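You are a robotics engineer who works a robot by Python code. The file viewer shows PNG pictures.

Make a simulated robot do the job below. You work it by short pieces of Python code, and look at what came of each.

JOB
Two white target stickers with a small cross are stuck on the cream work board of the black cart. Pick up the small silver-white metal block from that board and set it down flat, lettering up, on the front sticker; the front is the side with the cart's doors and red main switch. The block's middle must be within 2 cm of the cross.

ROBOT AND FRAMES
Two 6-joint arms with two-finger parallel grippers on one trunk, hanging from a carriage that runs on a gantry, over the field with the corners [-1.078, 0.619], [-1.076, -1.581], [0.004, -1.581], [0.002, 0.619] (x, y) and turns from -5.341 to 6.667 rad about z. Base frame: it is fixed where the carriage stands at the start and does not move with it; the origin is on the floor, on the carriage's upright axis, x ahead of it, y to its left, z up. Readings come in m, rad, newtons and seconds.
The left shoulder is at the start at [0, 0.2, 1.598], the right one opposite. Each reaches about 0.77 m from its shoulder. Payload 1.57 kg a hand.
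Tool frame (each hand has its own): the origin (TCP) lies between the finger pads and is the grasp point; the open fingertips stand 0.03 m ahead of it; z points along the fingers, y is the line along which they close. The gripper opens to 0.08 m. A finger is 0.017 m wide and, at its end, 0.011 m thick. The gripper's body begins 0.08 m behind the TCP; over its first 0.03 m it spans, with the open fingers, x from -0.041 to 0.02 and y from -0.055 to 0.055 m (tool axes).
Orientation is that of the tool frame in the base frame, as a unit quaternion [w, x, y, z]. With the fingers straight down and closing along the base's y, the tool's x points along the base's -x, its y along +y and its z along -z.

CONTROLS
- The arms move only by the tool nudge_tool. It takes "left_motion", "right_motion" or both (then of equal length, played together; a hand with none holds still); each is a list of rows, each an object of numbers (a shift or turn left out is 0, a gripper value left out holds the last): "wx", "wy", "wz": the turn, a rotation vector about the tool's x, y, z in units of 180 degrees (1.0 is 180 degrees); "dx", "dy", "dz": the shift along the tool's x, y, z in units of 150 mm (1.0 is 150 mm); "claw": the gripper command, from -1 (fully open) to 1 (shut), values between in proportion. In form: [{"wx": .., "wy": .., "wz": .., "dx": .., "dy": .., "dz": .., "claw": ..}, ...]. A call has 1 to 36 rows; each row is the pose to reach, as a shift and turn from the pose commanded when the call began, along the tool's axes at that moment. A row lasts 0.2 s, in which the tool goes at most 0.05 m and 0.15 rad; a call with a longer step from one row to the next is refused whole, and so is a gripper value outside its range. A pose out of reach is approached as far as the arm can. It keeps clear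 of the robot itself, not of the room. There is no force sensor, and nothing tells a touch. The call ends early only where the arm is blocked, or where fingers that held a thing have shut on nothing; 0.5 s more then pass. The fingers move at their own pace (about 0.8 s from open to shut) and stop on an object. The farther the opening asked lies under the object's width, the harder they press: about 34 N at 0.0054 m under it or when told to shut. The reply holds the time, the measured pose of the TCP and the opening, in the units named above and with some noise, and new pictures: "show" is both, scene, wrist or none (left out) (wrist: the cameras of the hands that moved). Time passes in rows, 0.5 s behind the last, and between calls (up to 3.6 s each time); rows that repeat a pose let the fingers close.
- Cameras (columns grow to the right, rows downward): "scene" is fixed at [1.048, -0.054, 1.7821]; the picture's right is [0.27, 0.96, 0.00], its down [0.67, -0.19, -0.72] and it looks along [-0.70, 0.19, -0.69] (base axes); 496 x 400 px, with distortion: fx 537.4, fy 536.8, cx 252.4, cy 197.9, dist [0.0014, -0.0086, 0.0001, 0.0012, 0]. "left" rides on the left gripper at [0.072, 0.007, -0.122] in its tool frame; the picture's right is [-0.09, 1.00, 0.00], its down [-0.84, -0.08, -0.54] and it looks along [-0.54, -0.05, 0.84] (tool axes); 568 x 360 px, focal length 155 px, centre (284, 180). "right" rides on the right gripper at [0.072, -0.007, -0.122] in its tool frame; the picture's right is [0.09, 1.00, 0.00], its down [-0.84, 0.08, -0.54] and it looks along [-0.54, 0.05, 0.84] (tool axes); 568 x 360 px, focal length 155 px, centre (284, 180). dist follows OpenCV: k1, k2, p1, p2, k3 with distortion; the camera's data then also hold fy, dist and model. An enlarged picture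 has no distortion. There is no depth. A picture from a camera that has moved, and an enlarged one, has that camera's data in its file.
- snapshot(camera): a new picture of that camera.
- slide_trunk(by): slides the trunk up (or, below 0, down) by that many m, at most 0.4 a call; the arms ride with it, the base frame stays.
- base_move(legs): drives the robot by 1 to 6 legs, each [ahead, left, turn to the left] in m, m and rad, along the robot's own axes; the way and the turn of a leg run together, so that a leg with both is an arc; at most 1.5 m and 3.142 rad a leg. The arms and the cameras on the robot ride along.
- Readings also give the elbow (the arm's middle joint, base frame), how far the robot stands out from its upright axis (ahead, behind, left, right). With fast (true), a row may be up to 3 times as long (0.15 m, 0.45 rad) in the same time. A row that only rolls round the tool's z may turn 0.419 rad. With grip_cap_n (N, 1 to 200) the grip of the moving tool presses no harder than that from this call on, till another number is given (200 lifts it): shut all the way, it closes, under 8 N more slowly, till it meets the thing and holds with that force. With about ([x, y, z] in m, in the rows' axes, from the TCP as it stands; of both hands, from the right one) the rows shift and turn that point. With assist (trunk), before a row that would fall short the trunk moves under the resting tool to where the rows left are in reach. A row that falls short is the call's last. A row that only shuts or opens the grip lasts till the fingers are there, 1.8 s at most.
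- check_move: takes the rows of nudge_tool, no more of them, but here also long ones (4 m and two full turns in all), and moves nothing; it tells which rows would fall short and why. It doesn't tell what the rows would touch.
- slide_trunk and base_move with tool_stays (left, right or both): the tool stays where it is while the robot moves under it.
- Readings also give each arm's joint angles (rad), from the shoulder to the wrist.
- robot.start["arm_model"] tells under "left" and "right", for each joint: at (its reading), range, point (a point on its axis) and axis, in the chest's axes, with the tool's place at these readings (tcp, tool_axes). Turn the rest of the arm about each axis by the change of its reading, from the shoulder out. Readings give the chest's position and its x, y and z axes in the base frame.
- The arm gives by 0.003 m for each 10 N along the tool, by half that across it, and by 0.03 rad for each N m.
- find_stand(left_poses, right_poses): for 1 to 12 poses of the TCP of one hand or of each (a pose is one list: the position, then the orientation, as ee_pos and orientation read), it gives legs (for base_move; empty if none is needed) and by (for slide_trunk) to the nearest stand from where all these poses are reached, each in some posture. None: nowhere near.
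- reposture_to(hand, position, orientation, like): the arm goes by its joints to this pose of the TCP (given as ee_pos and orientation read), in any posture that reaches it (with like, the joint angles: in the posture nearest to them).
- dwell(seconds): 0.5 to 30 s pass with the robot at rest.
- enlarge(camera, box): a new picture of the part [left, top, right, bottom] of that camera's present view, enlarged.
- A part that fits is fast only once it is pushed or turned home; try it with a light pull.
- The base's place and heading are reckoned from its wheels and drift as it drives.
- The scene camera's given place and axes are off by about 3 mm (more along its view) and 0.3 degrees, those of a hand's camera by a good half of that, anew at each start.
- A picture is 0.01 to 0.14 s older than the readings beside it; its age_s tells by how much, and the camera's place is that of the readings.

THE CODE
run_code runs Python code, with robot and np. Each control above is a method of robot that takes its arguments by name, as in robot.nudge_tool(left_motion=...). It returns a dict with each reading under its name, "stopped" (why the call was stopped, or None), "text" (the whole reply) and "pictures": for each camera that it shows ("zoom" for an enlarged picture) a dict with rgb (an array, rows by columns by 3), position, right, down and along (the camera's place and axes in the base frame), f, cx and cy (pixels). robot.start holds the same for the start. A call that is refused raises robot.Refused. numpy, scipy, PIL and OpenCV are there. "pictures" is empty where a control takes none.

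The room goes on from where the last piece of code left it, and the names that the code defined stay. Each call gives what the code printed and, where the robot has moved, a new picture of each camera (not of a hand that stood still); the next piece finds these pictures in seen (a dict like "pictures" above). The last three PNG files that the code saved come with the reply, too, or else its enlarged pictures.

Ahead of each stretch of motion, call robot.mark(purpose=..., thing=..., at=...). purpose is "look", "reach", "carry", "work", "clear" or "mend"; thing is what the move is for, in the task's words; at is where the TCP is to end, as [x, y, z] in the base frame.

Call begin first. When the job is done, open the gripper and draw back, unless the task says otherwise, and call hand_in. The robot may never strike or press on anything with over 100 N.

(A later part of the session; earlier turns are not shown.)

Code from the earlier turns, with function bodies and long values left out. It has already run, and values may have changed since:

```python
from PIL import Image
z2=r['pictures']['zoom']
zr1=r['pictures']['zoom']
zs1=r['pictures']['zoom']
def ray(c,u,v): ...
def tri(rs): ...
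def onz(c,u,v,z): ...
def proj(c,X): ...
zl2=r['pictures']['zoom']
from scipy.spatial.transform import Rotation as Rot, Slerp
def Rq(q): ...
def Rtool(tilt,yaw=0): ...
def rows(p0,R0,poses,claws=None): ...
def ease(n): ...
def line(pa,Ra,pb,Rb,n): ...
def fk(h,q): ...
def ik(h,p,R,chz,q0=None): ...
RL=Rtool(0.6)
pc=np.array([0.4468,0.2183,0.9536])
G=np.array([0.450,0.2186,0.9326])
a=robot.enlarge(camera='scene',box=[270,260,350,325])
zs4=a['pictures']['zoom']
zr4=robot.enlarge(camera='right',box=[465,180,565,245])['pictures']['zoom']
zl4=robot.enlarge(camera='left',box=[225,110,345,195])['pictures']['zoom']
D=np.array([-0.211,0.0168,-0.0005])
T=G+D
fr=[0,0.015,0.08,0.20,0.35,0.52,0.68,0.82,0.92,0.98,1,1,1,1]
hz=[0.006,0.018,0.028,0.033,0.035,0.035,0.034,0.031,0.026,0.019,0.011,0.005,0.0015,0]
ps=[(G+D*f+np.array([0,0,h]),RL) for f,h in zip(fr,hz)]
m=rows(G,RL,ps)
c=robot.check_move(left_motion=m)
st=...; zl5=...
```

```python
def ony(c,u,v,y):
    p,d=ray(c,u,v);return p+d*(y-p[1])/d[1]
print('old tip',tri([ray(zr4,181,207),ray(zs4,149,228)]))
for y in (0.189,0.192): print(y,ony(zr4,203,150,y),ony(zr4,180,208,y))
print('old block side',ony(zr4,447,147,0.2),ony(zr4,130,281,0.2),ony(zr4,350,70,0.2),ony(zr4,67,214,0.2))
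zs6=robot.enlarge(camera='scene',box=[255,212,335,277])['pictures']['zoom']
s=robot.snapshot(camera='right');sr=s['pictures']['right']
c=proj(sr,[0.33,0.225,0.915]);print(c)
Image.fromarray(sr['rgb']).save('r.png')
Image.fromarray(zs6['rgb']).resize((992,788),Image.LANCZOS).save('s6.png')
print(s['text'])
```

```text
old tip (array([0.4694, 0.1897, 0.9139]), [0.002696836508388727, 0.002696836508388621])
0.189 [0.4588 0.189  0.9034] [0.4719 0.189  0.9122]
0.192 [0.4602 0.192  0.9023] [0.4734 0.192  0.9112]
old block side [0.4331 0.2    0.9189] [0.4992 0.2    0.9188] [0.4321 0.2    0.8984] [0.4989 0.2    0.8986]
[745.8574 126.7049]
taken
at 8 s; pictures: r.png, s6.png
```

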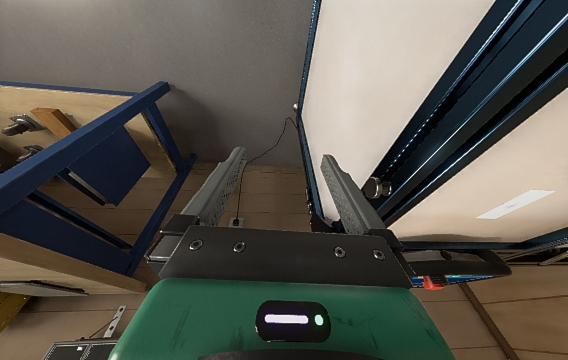

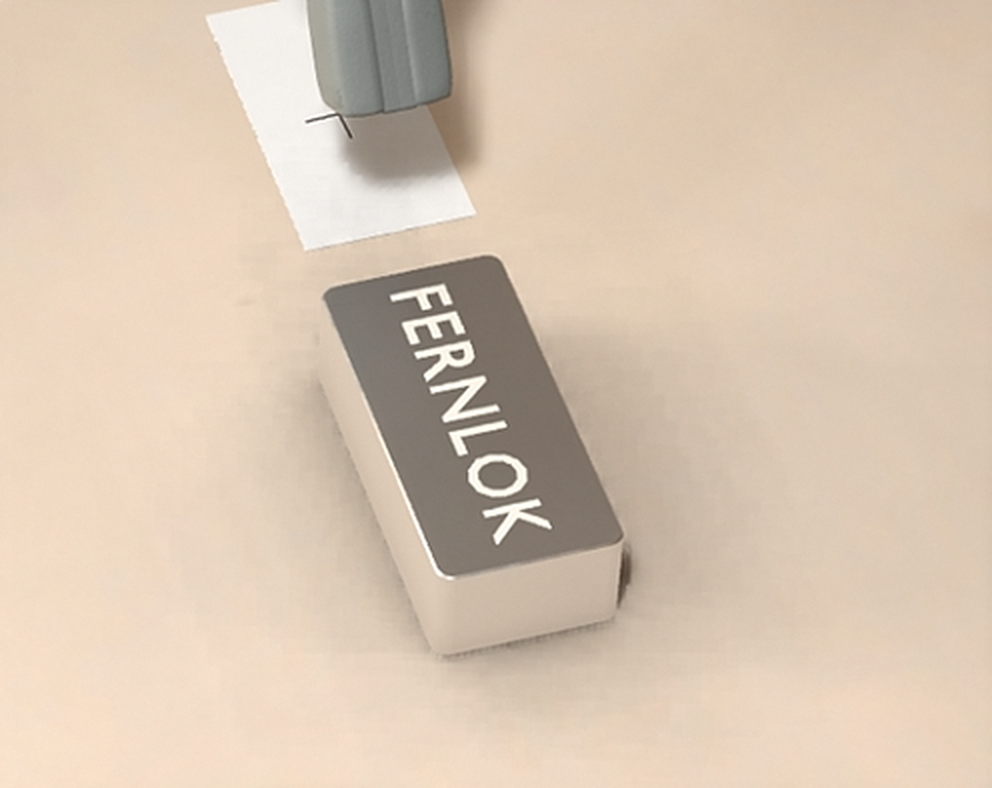

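```python
cs=np.array([onz(zs6,u/2,v/2,0.9195) for u,v in [(318,290),(497,251),(629,546),(440,582)]])
co=np.array([onz(z2,u,v,0.9195) for u,v in [(157,113),(251,92),(328,260),(228,283)]])
print(cs,cs.mean(0));print('old scene',co.mean(0),'old hand cams',[0.4645,0.2186])
def yaw(c): d=c[2]+c[3]-c[0]-c[1];return np.arctan2(d[1],d[0])
print('yaw',yaw(cs),yaw(co))
print('cross scene',onz(zs6,341/2,116/2,0.899))
print('left cam: top near corners',onz(zl5,213,198,0.9195),onz(zl5,326,191,0.9195),'bottom',onz(zl5,213,140,0.899),onz(zl5,320,132,0.899))
print('sticker far corners',onz(zl5,220,79.5,0.899),onz(zl5,341,68.5,0.899),'cross',onz(seen['left'],281.5,104.5,0.899))
print('sticker corners tri',tri([ray(zl5,220,79.5),ray(zr1,153,271),ray(zl2,209,312.5)]),tri([ray(zl5,341,68.5),ray(zr1,236,279.5),ray(zl2,357,297)]))
```

```text
[[0.3091 0.2142 0.9195]
 [0.3087 0.248  0.9195]
 [0.38   0.2477 0.9195]
 [0.3789 0.2138 0.9195]] [0.3442 0.2309 0.9195]
old scene [0.4624 0.2239 0.9195] old hand cams [0.4645, 0.2186]
yaw -0.005264896461052288 0.002985095071605278
cross scene [0.2508 0.2381 0.899 ]
left cam: top near corners [0.3091 0.2119 0.9195] [0.3105 0.2452 0.9195] bottom [0.3089 0.2121 0.899 ] [0.3097 0.2449 0.899 ]
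sticker far corners [0.2828 0.2185 0.899 ] [0.2829 0.2512 0.899 ] cross [0.2514 0.2349 0.899 ]
sticker corners tri (array([0.284 , 0.2176, 0.8985]), [0.0008661220986749353, 0.0005947148001133667, 0.001166733915463115]) (array([0.284 , 0.2506, 0.8987]), [0.0007981890431266531, 0.000588574778934582, 0.0010841726972355594])
at 8 s; pictures: none, as the robot has not moved
```

```python
pf=fk('left',st['left_joint angles'])[0]+np.array([0,0,1.5277]);print(pf)
pc=(np.array(st['left_ee_pos'])+pf)/2
Rc=Rq(st['left_orientation'])
G=np.array([0.3327,0.2287,0.9312])
fr=[0.05,0.2,0.42,0.65,0.84,0.95,1,1,1,1]
fz=[0,0,0,0.03,0.14,0.40,0.72,0.93,1,1]
sl=Slerp([0,1],Rot.concatenate([Rc,RL]))
ps=[(pc+(G-pc)*np.array([f,f,h]),sl(f)) for f,h in zip(fr,fz)]
m=rows(pc,Rc,ps,[-0.7]*9+[1])
c=robot.check_move(left_motion=m);print(c['text'])
if 'every row is in reach' in c['text'] and np.linalg.norm(pf-pc)<0.003:
    robot.mark(purpose='mend',thing='small silver-white metal block (grip again after it slipped)',at=[float(v) for v in G])
    r=robot.nudge_tool(left_motion=m);print(r['text']);st=r
    zs7=robot.enlarge(camera='scene',box=[255,212,335,277])['pictures']['zoom']
    zl7=robot.enlarge(camera='left',box=[225,110,345,195])['pictures']['zoom']
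```

```text
[0.2724 0.2312 0.9636]
every row is in reach
time_s: 10.7
left_ee_pos: [0.3319, 0.2277, 0.9308]
left_orientation: [0.296, -0.001, 0.955, -0.002]
left_opening: 0.0335
left_joint angles: [0.141, -0.127, 0.0, 1.374, 0.136, -0.654, -0.223]
left_elbow: [-0.0058, 0.1987, 1.223]
right_ee_pos: [0.4032, -0.1185, 0.914]
right_orientation: [0.121, 0.001, 0.992, 0.024]
right_opening: 0.0797
right_joint angles: [-0.199, 0.452, 0.0, 0.644, 0.0, -0.848, 0.199]
right_elbow: [0.1577, -0.1684, 1.2694]
left joints allow a turn about the tool's z of: [2.793, -3.142]
trunk travel left (down, up): [-0.527, 0.109]
robot x, y, heading: [-0.0004, 0.0052, 0.001]
stands out: [0.424, 0.094, 0.271, 0.274]
chest position: [-0.0013, -0.0001, 1.5276]
chest axes: [[1.0, 0.0, 0.0], [0.0, 1.0, 0.0], [0.0, 0.0, 1.0]]
at 11 s; pictures: scene, left, 053_zoom.png, 054_zoom.png
```

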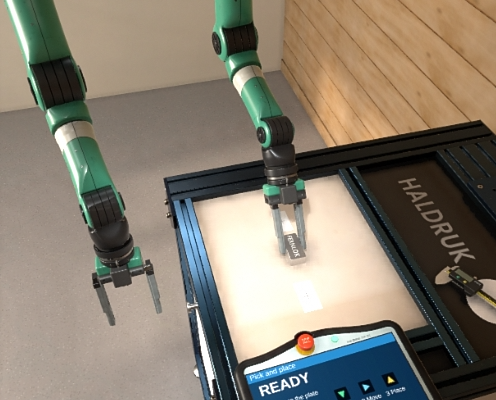

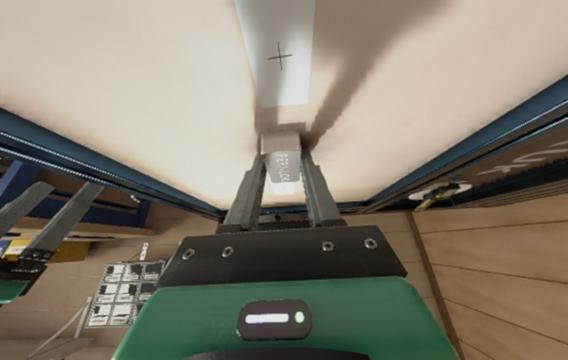

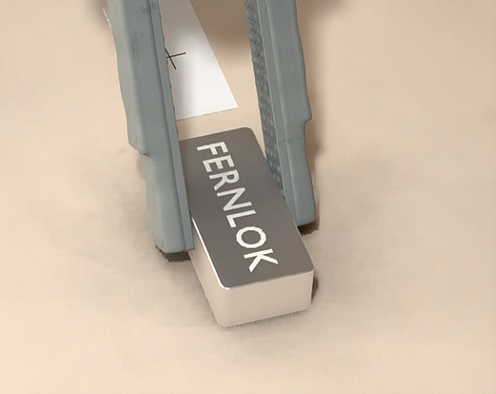

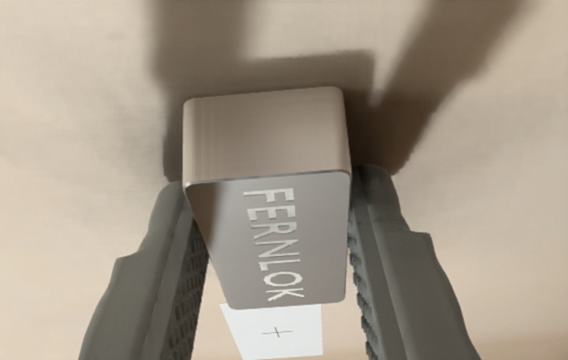

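```python
b=np.array([onz(zl7,u,v,0.9195) for u,v in [(182,184),(353,169),(344,302),(228,311)]]);x=onz(seen['left'],279.5,57,0.899)
print(b,b.mean(0),x)
D=np.array([-0.0925,0.007,-0.0003]);T=G+D
fr=[0,0.01,0.07,0.19,0.35,0.52,0.69,0.84,0.94,0.99,1,1,1]
hz=[0.003,0.009,0.015,0.018,0.019,0.019,0.018,0.016,0.012,0.008,0.004,0.001,0]
ps=[(G+D*f+np.array([0,0,h]),RL) for f,h in zip(fr,hz)]
m=rows(G,RL,ps,[1]*len(ps))
c=robot.check_move(left_motion=m);print(c['text'])
if 'every row is in reach' in c['text'] and np.linalg.norm((x-b.mean(0)-D)[:2])<0.005:
    robot.mark(purpose='carry',thing='small silver-white metal block, to the front sticker',at=[float(v) for v in T])
    r=robot.nudge_tool(left_motion=m);print(r['text']);st=r
    zs8=robot.enlarge(camera='scene',box=[245,185,325,250])['pictures']['zoom']
    zl8=robot.enlarge(camera='left',box=[225,110,345,195])['pictures']['zoom']
```

```text
[[0.3114 0.2105 0.9195]
 [0.3111 0.2438 0.9195]
 [0.3791 0.2429 0.9195]
 [0.3796 0.2093 0.9195]] [0.3453 0.2266 0.9195] [0.2534 0.2327 0.899 ]
every row is in reach
time_s: 13.9
left_ee_pos: [0.2394, 0.2351, 0.9325]
left_orientation: [0.295, -0.001, 0.955, -0.002]
left_opening: 0.0335
left_joint angles: [0.314, -0.401, 0.0, 1.59, 0.305, -0.634, -0.51]
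left_elbow: [-0.0825, 0.1736, 1.2354]
right_ee_pos: [0.4032, -0.1186, 0.914]
right_orientation: [0.121, 0.001, 0.992, 0.024]
right_opening: 0.0797
right_joint angles: [-0.199, 0.452, 0.0, 0.644, 0.0, -0.848, 0.199]
right_elbow: [0.1577, -0.1684, 1.2694]
left joints allow a turn about the tool's z of: [2.443, -3.491]
trunk travel left (down, up): [-0.527, 0.109]
robot x, y, heading: [-0.0004, 0.0052, 0.001]
stands out: [0.424, 0.152, 0.285, 0.274]
chest position: [-0.0013, -0.0001, 1.5276]
chest axes: [[1.0, 0.0, 0.0], [0.0, 1.0, 0.0], [0.0, 0.0, 1.0]]
at 14 s; pictures: scene, left, 058_zoom.png, 059_zoom.png
```

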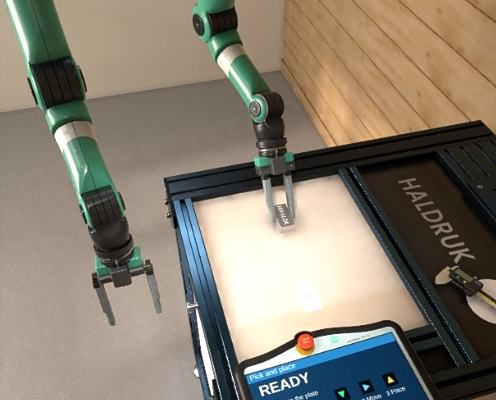

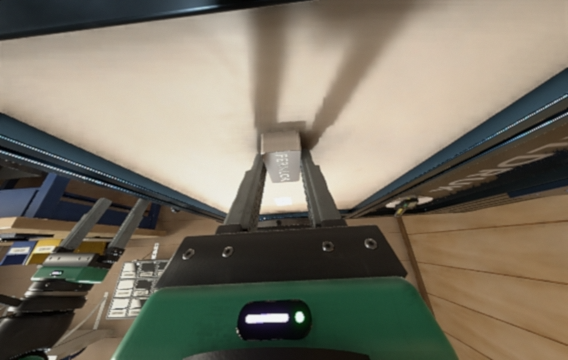

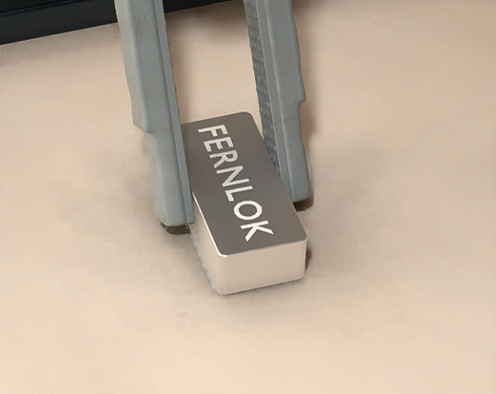

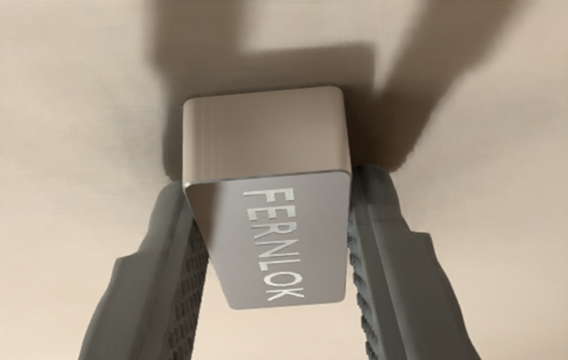

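```python
robot.mark(purpose='clear',thing='small silver-white metal block',at=[float(T[0]),float(T[1]),float(T[2]+0.10)])
r=robot.nudge_tool(left_motion=[{'claw':-1}]);print(r['left_opening'],r['stopped'])
if r['left_opening']>0.07:
    r=robot.slide_trunk(by=0.10);print(r['text']);st=r
    zs9=robot.enlarge(camera='scene',box=[245,185,325,250])['pictures']['zoom']
    zl9=robot.enlarge(camera='left',box=[225,40,345,130])['pictures']['zoom']
```

```text
0.0797 None
time_s: 16.6
left_ee_pos: [0.2389, 0.2358, 1.0322]
left_orientation: [0.296, -0.001, 0.955, -0.001]
left_opening: 0.0797
left_joint angles: [0.314, -0.403, 0.0, 1.592, 0.305, -0.635, -0.508]
left_elbow: [-0.0843, 0.1716, 1.3328]
right_ee_pos: [0.403, -0.1172, 1.0142]
right_orientation: [0.121, 0.0, 0.992, 0.025]
right_opening: 0.0797
right_joint angles: [-0.199, 0.454, 0.0, 0.642, 0.0, -0.846, 0.201]
right_elbow: [0.1604, -0.167, 1.3718]
trunk travel left (down, up): [-0.627, 0.009]
robot x, y, heading: [-0.0004, 0.0052, 0.001]
stands out: [0.424, 0.152, 0.291, 0.274]
chest position: [-0.0008, 0.0005, 1.6275]
chest axes: [[1.0, 0.0, 0.0], [0.0, 1.0, 0.0], [0.0, 0.0, 1.0]]
at 17 s; pictures: scene, right, left, 063_zoom.png, 064_zoom.png
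```

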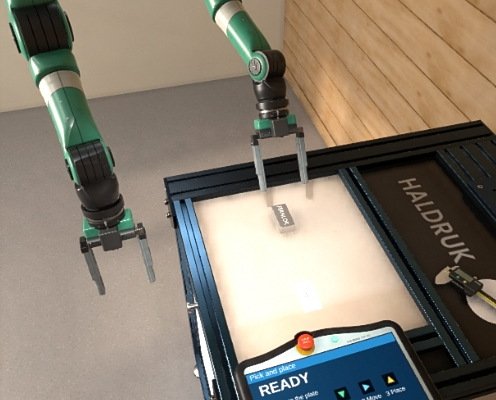

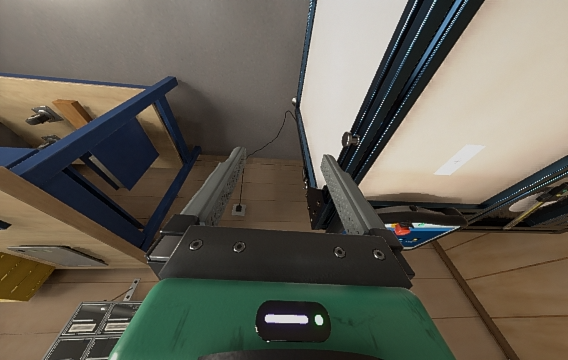

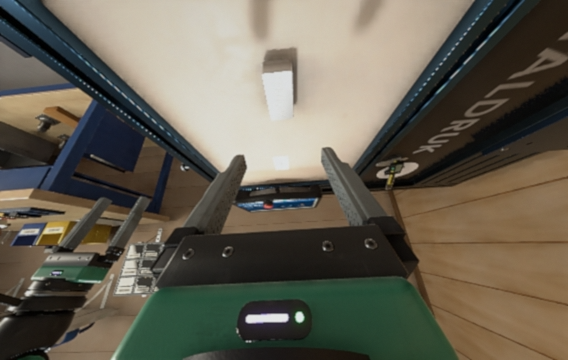

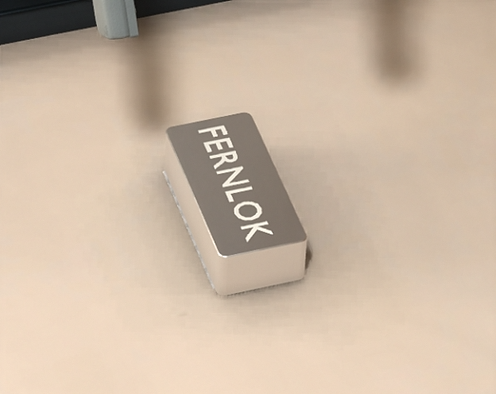

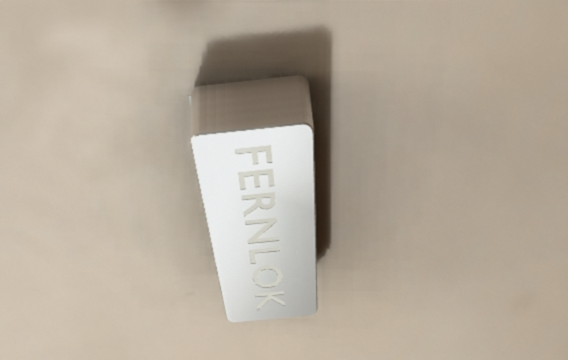

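```python
b=np.mean([onz(zs9,u,v,0.9195) for u,v in [(164,128),(251,110),(310,240),(219,258)]],0)
print('scene',b,(b-onz(zs1,224.7,207.5,0.899))[:2])
b=np.mean([onz(zl9,u,v,0.9195) for u,v in [(190,136),(313,123),(317,314),(228,323)]],0)
print('left',b,b[:2]-[0.2526,0.2335])
```

```text
scene [0.2507 0.2391 0.9195] [0.0007 0.0011]
left [0.2554 0.2345 0.9195] [0.0028 0.001 ]
at 17 s; pictures: none, as the robot has not moved
```

Request:
hand_in()

```text
Handed in.
```

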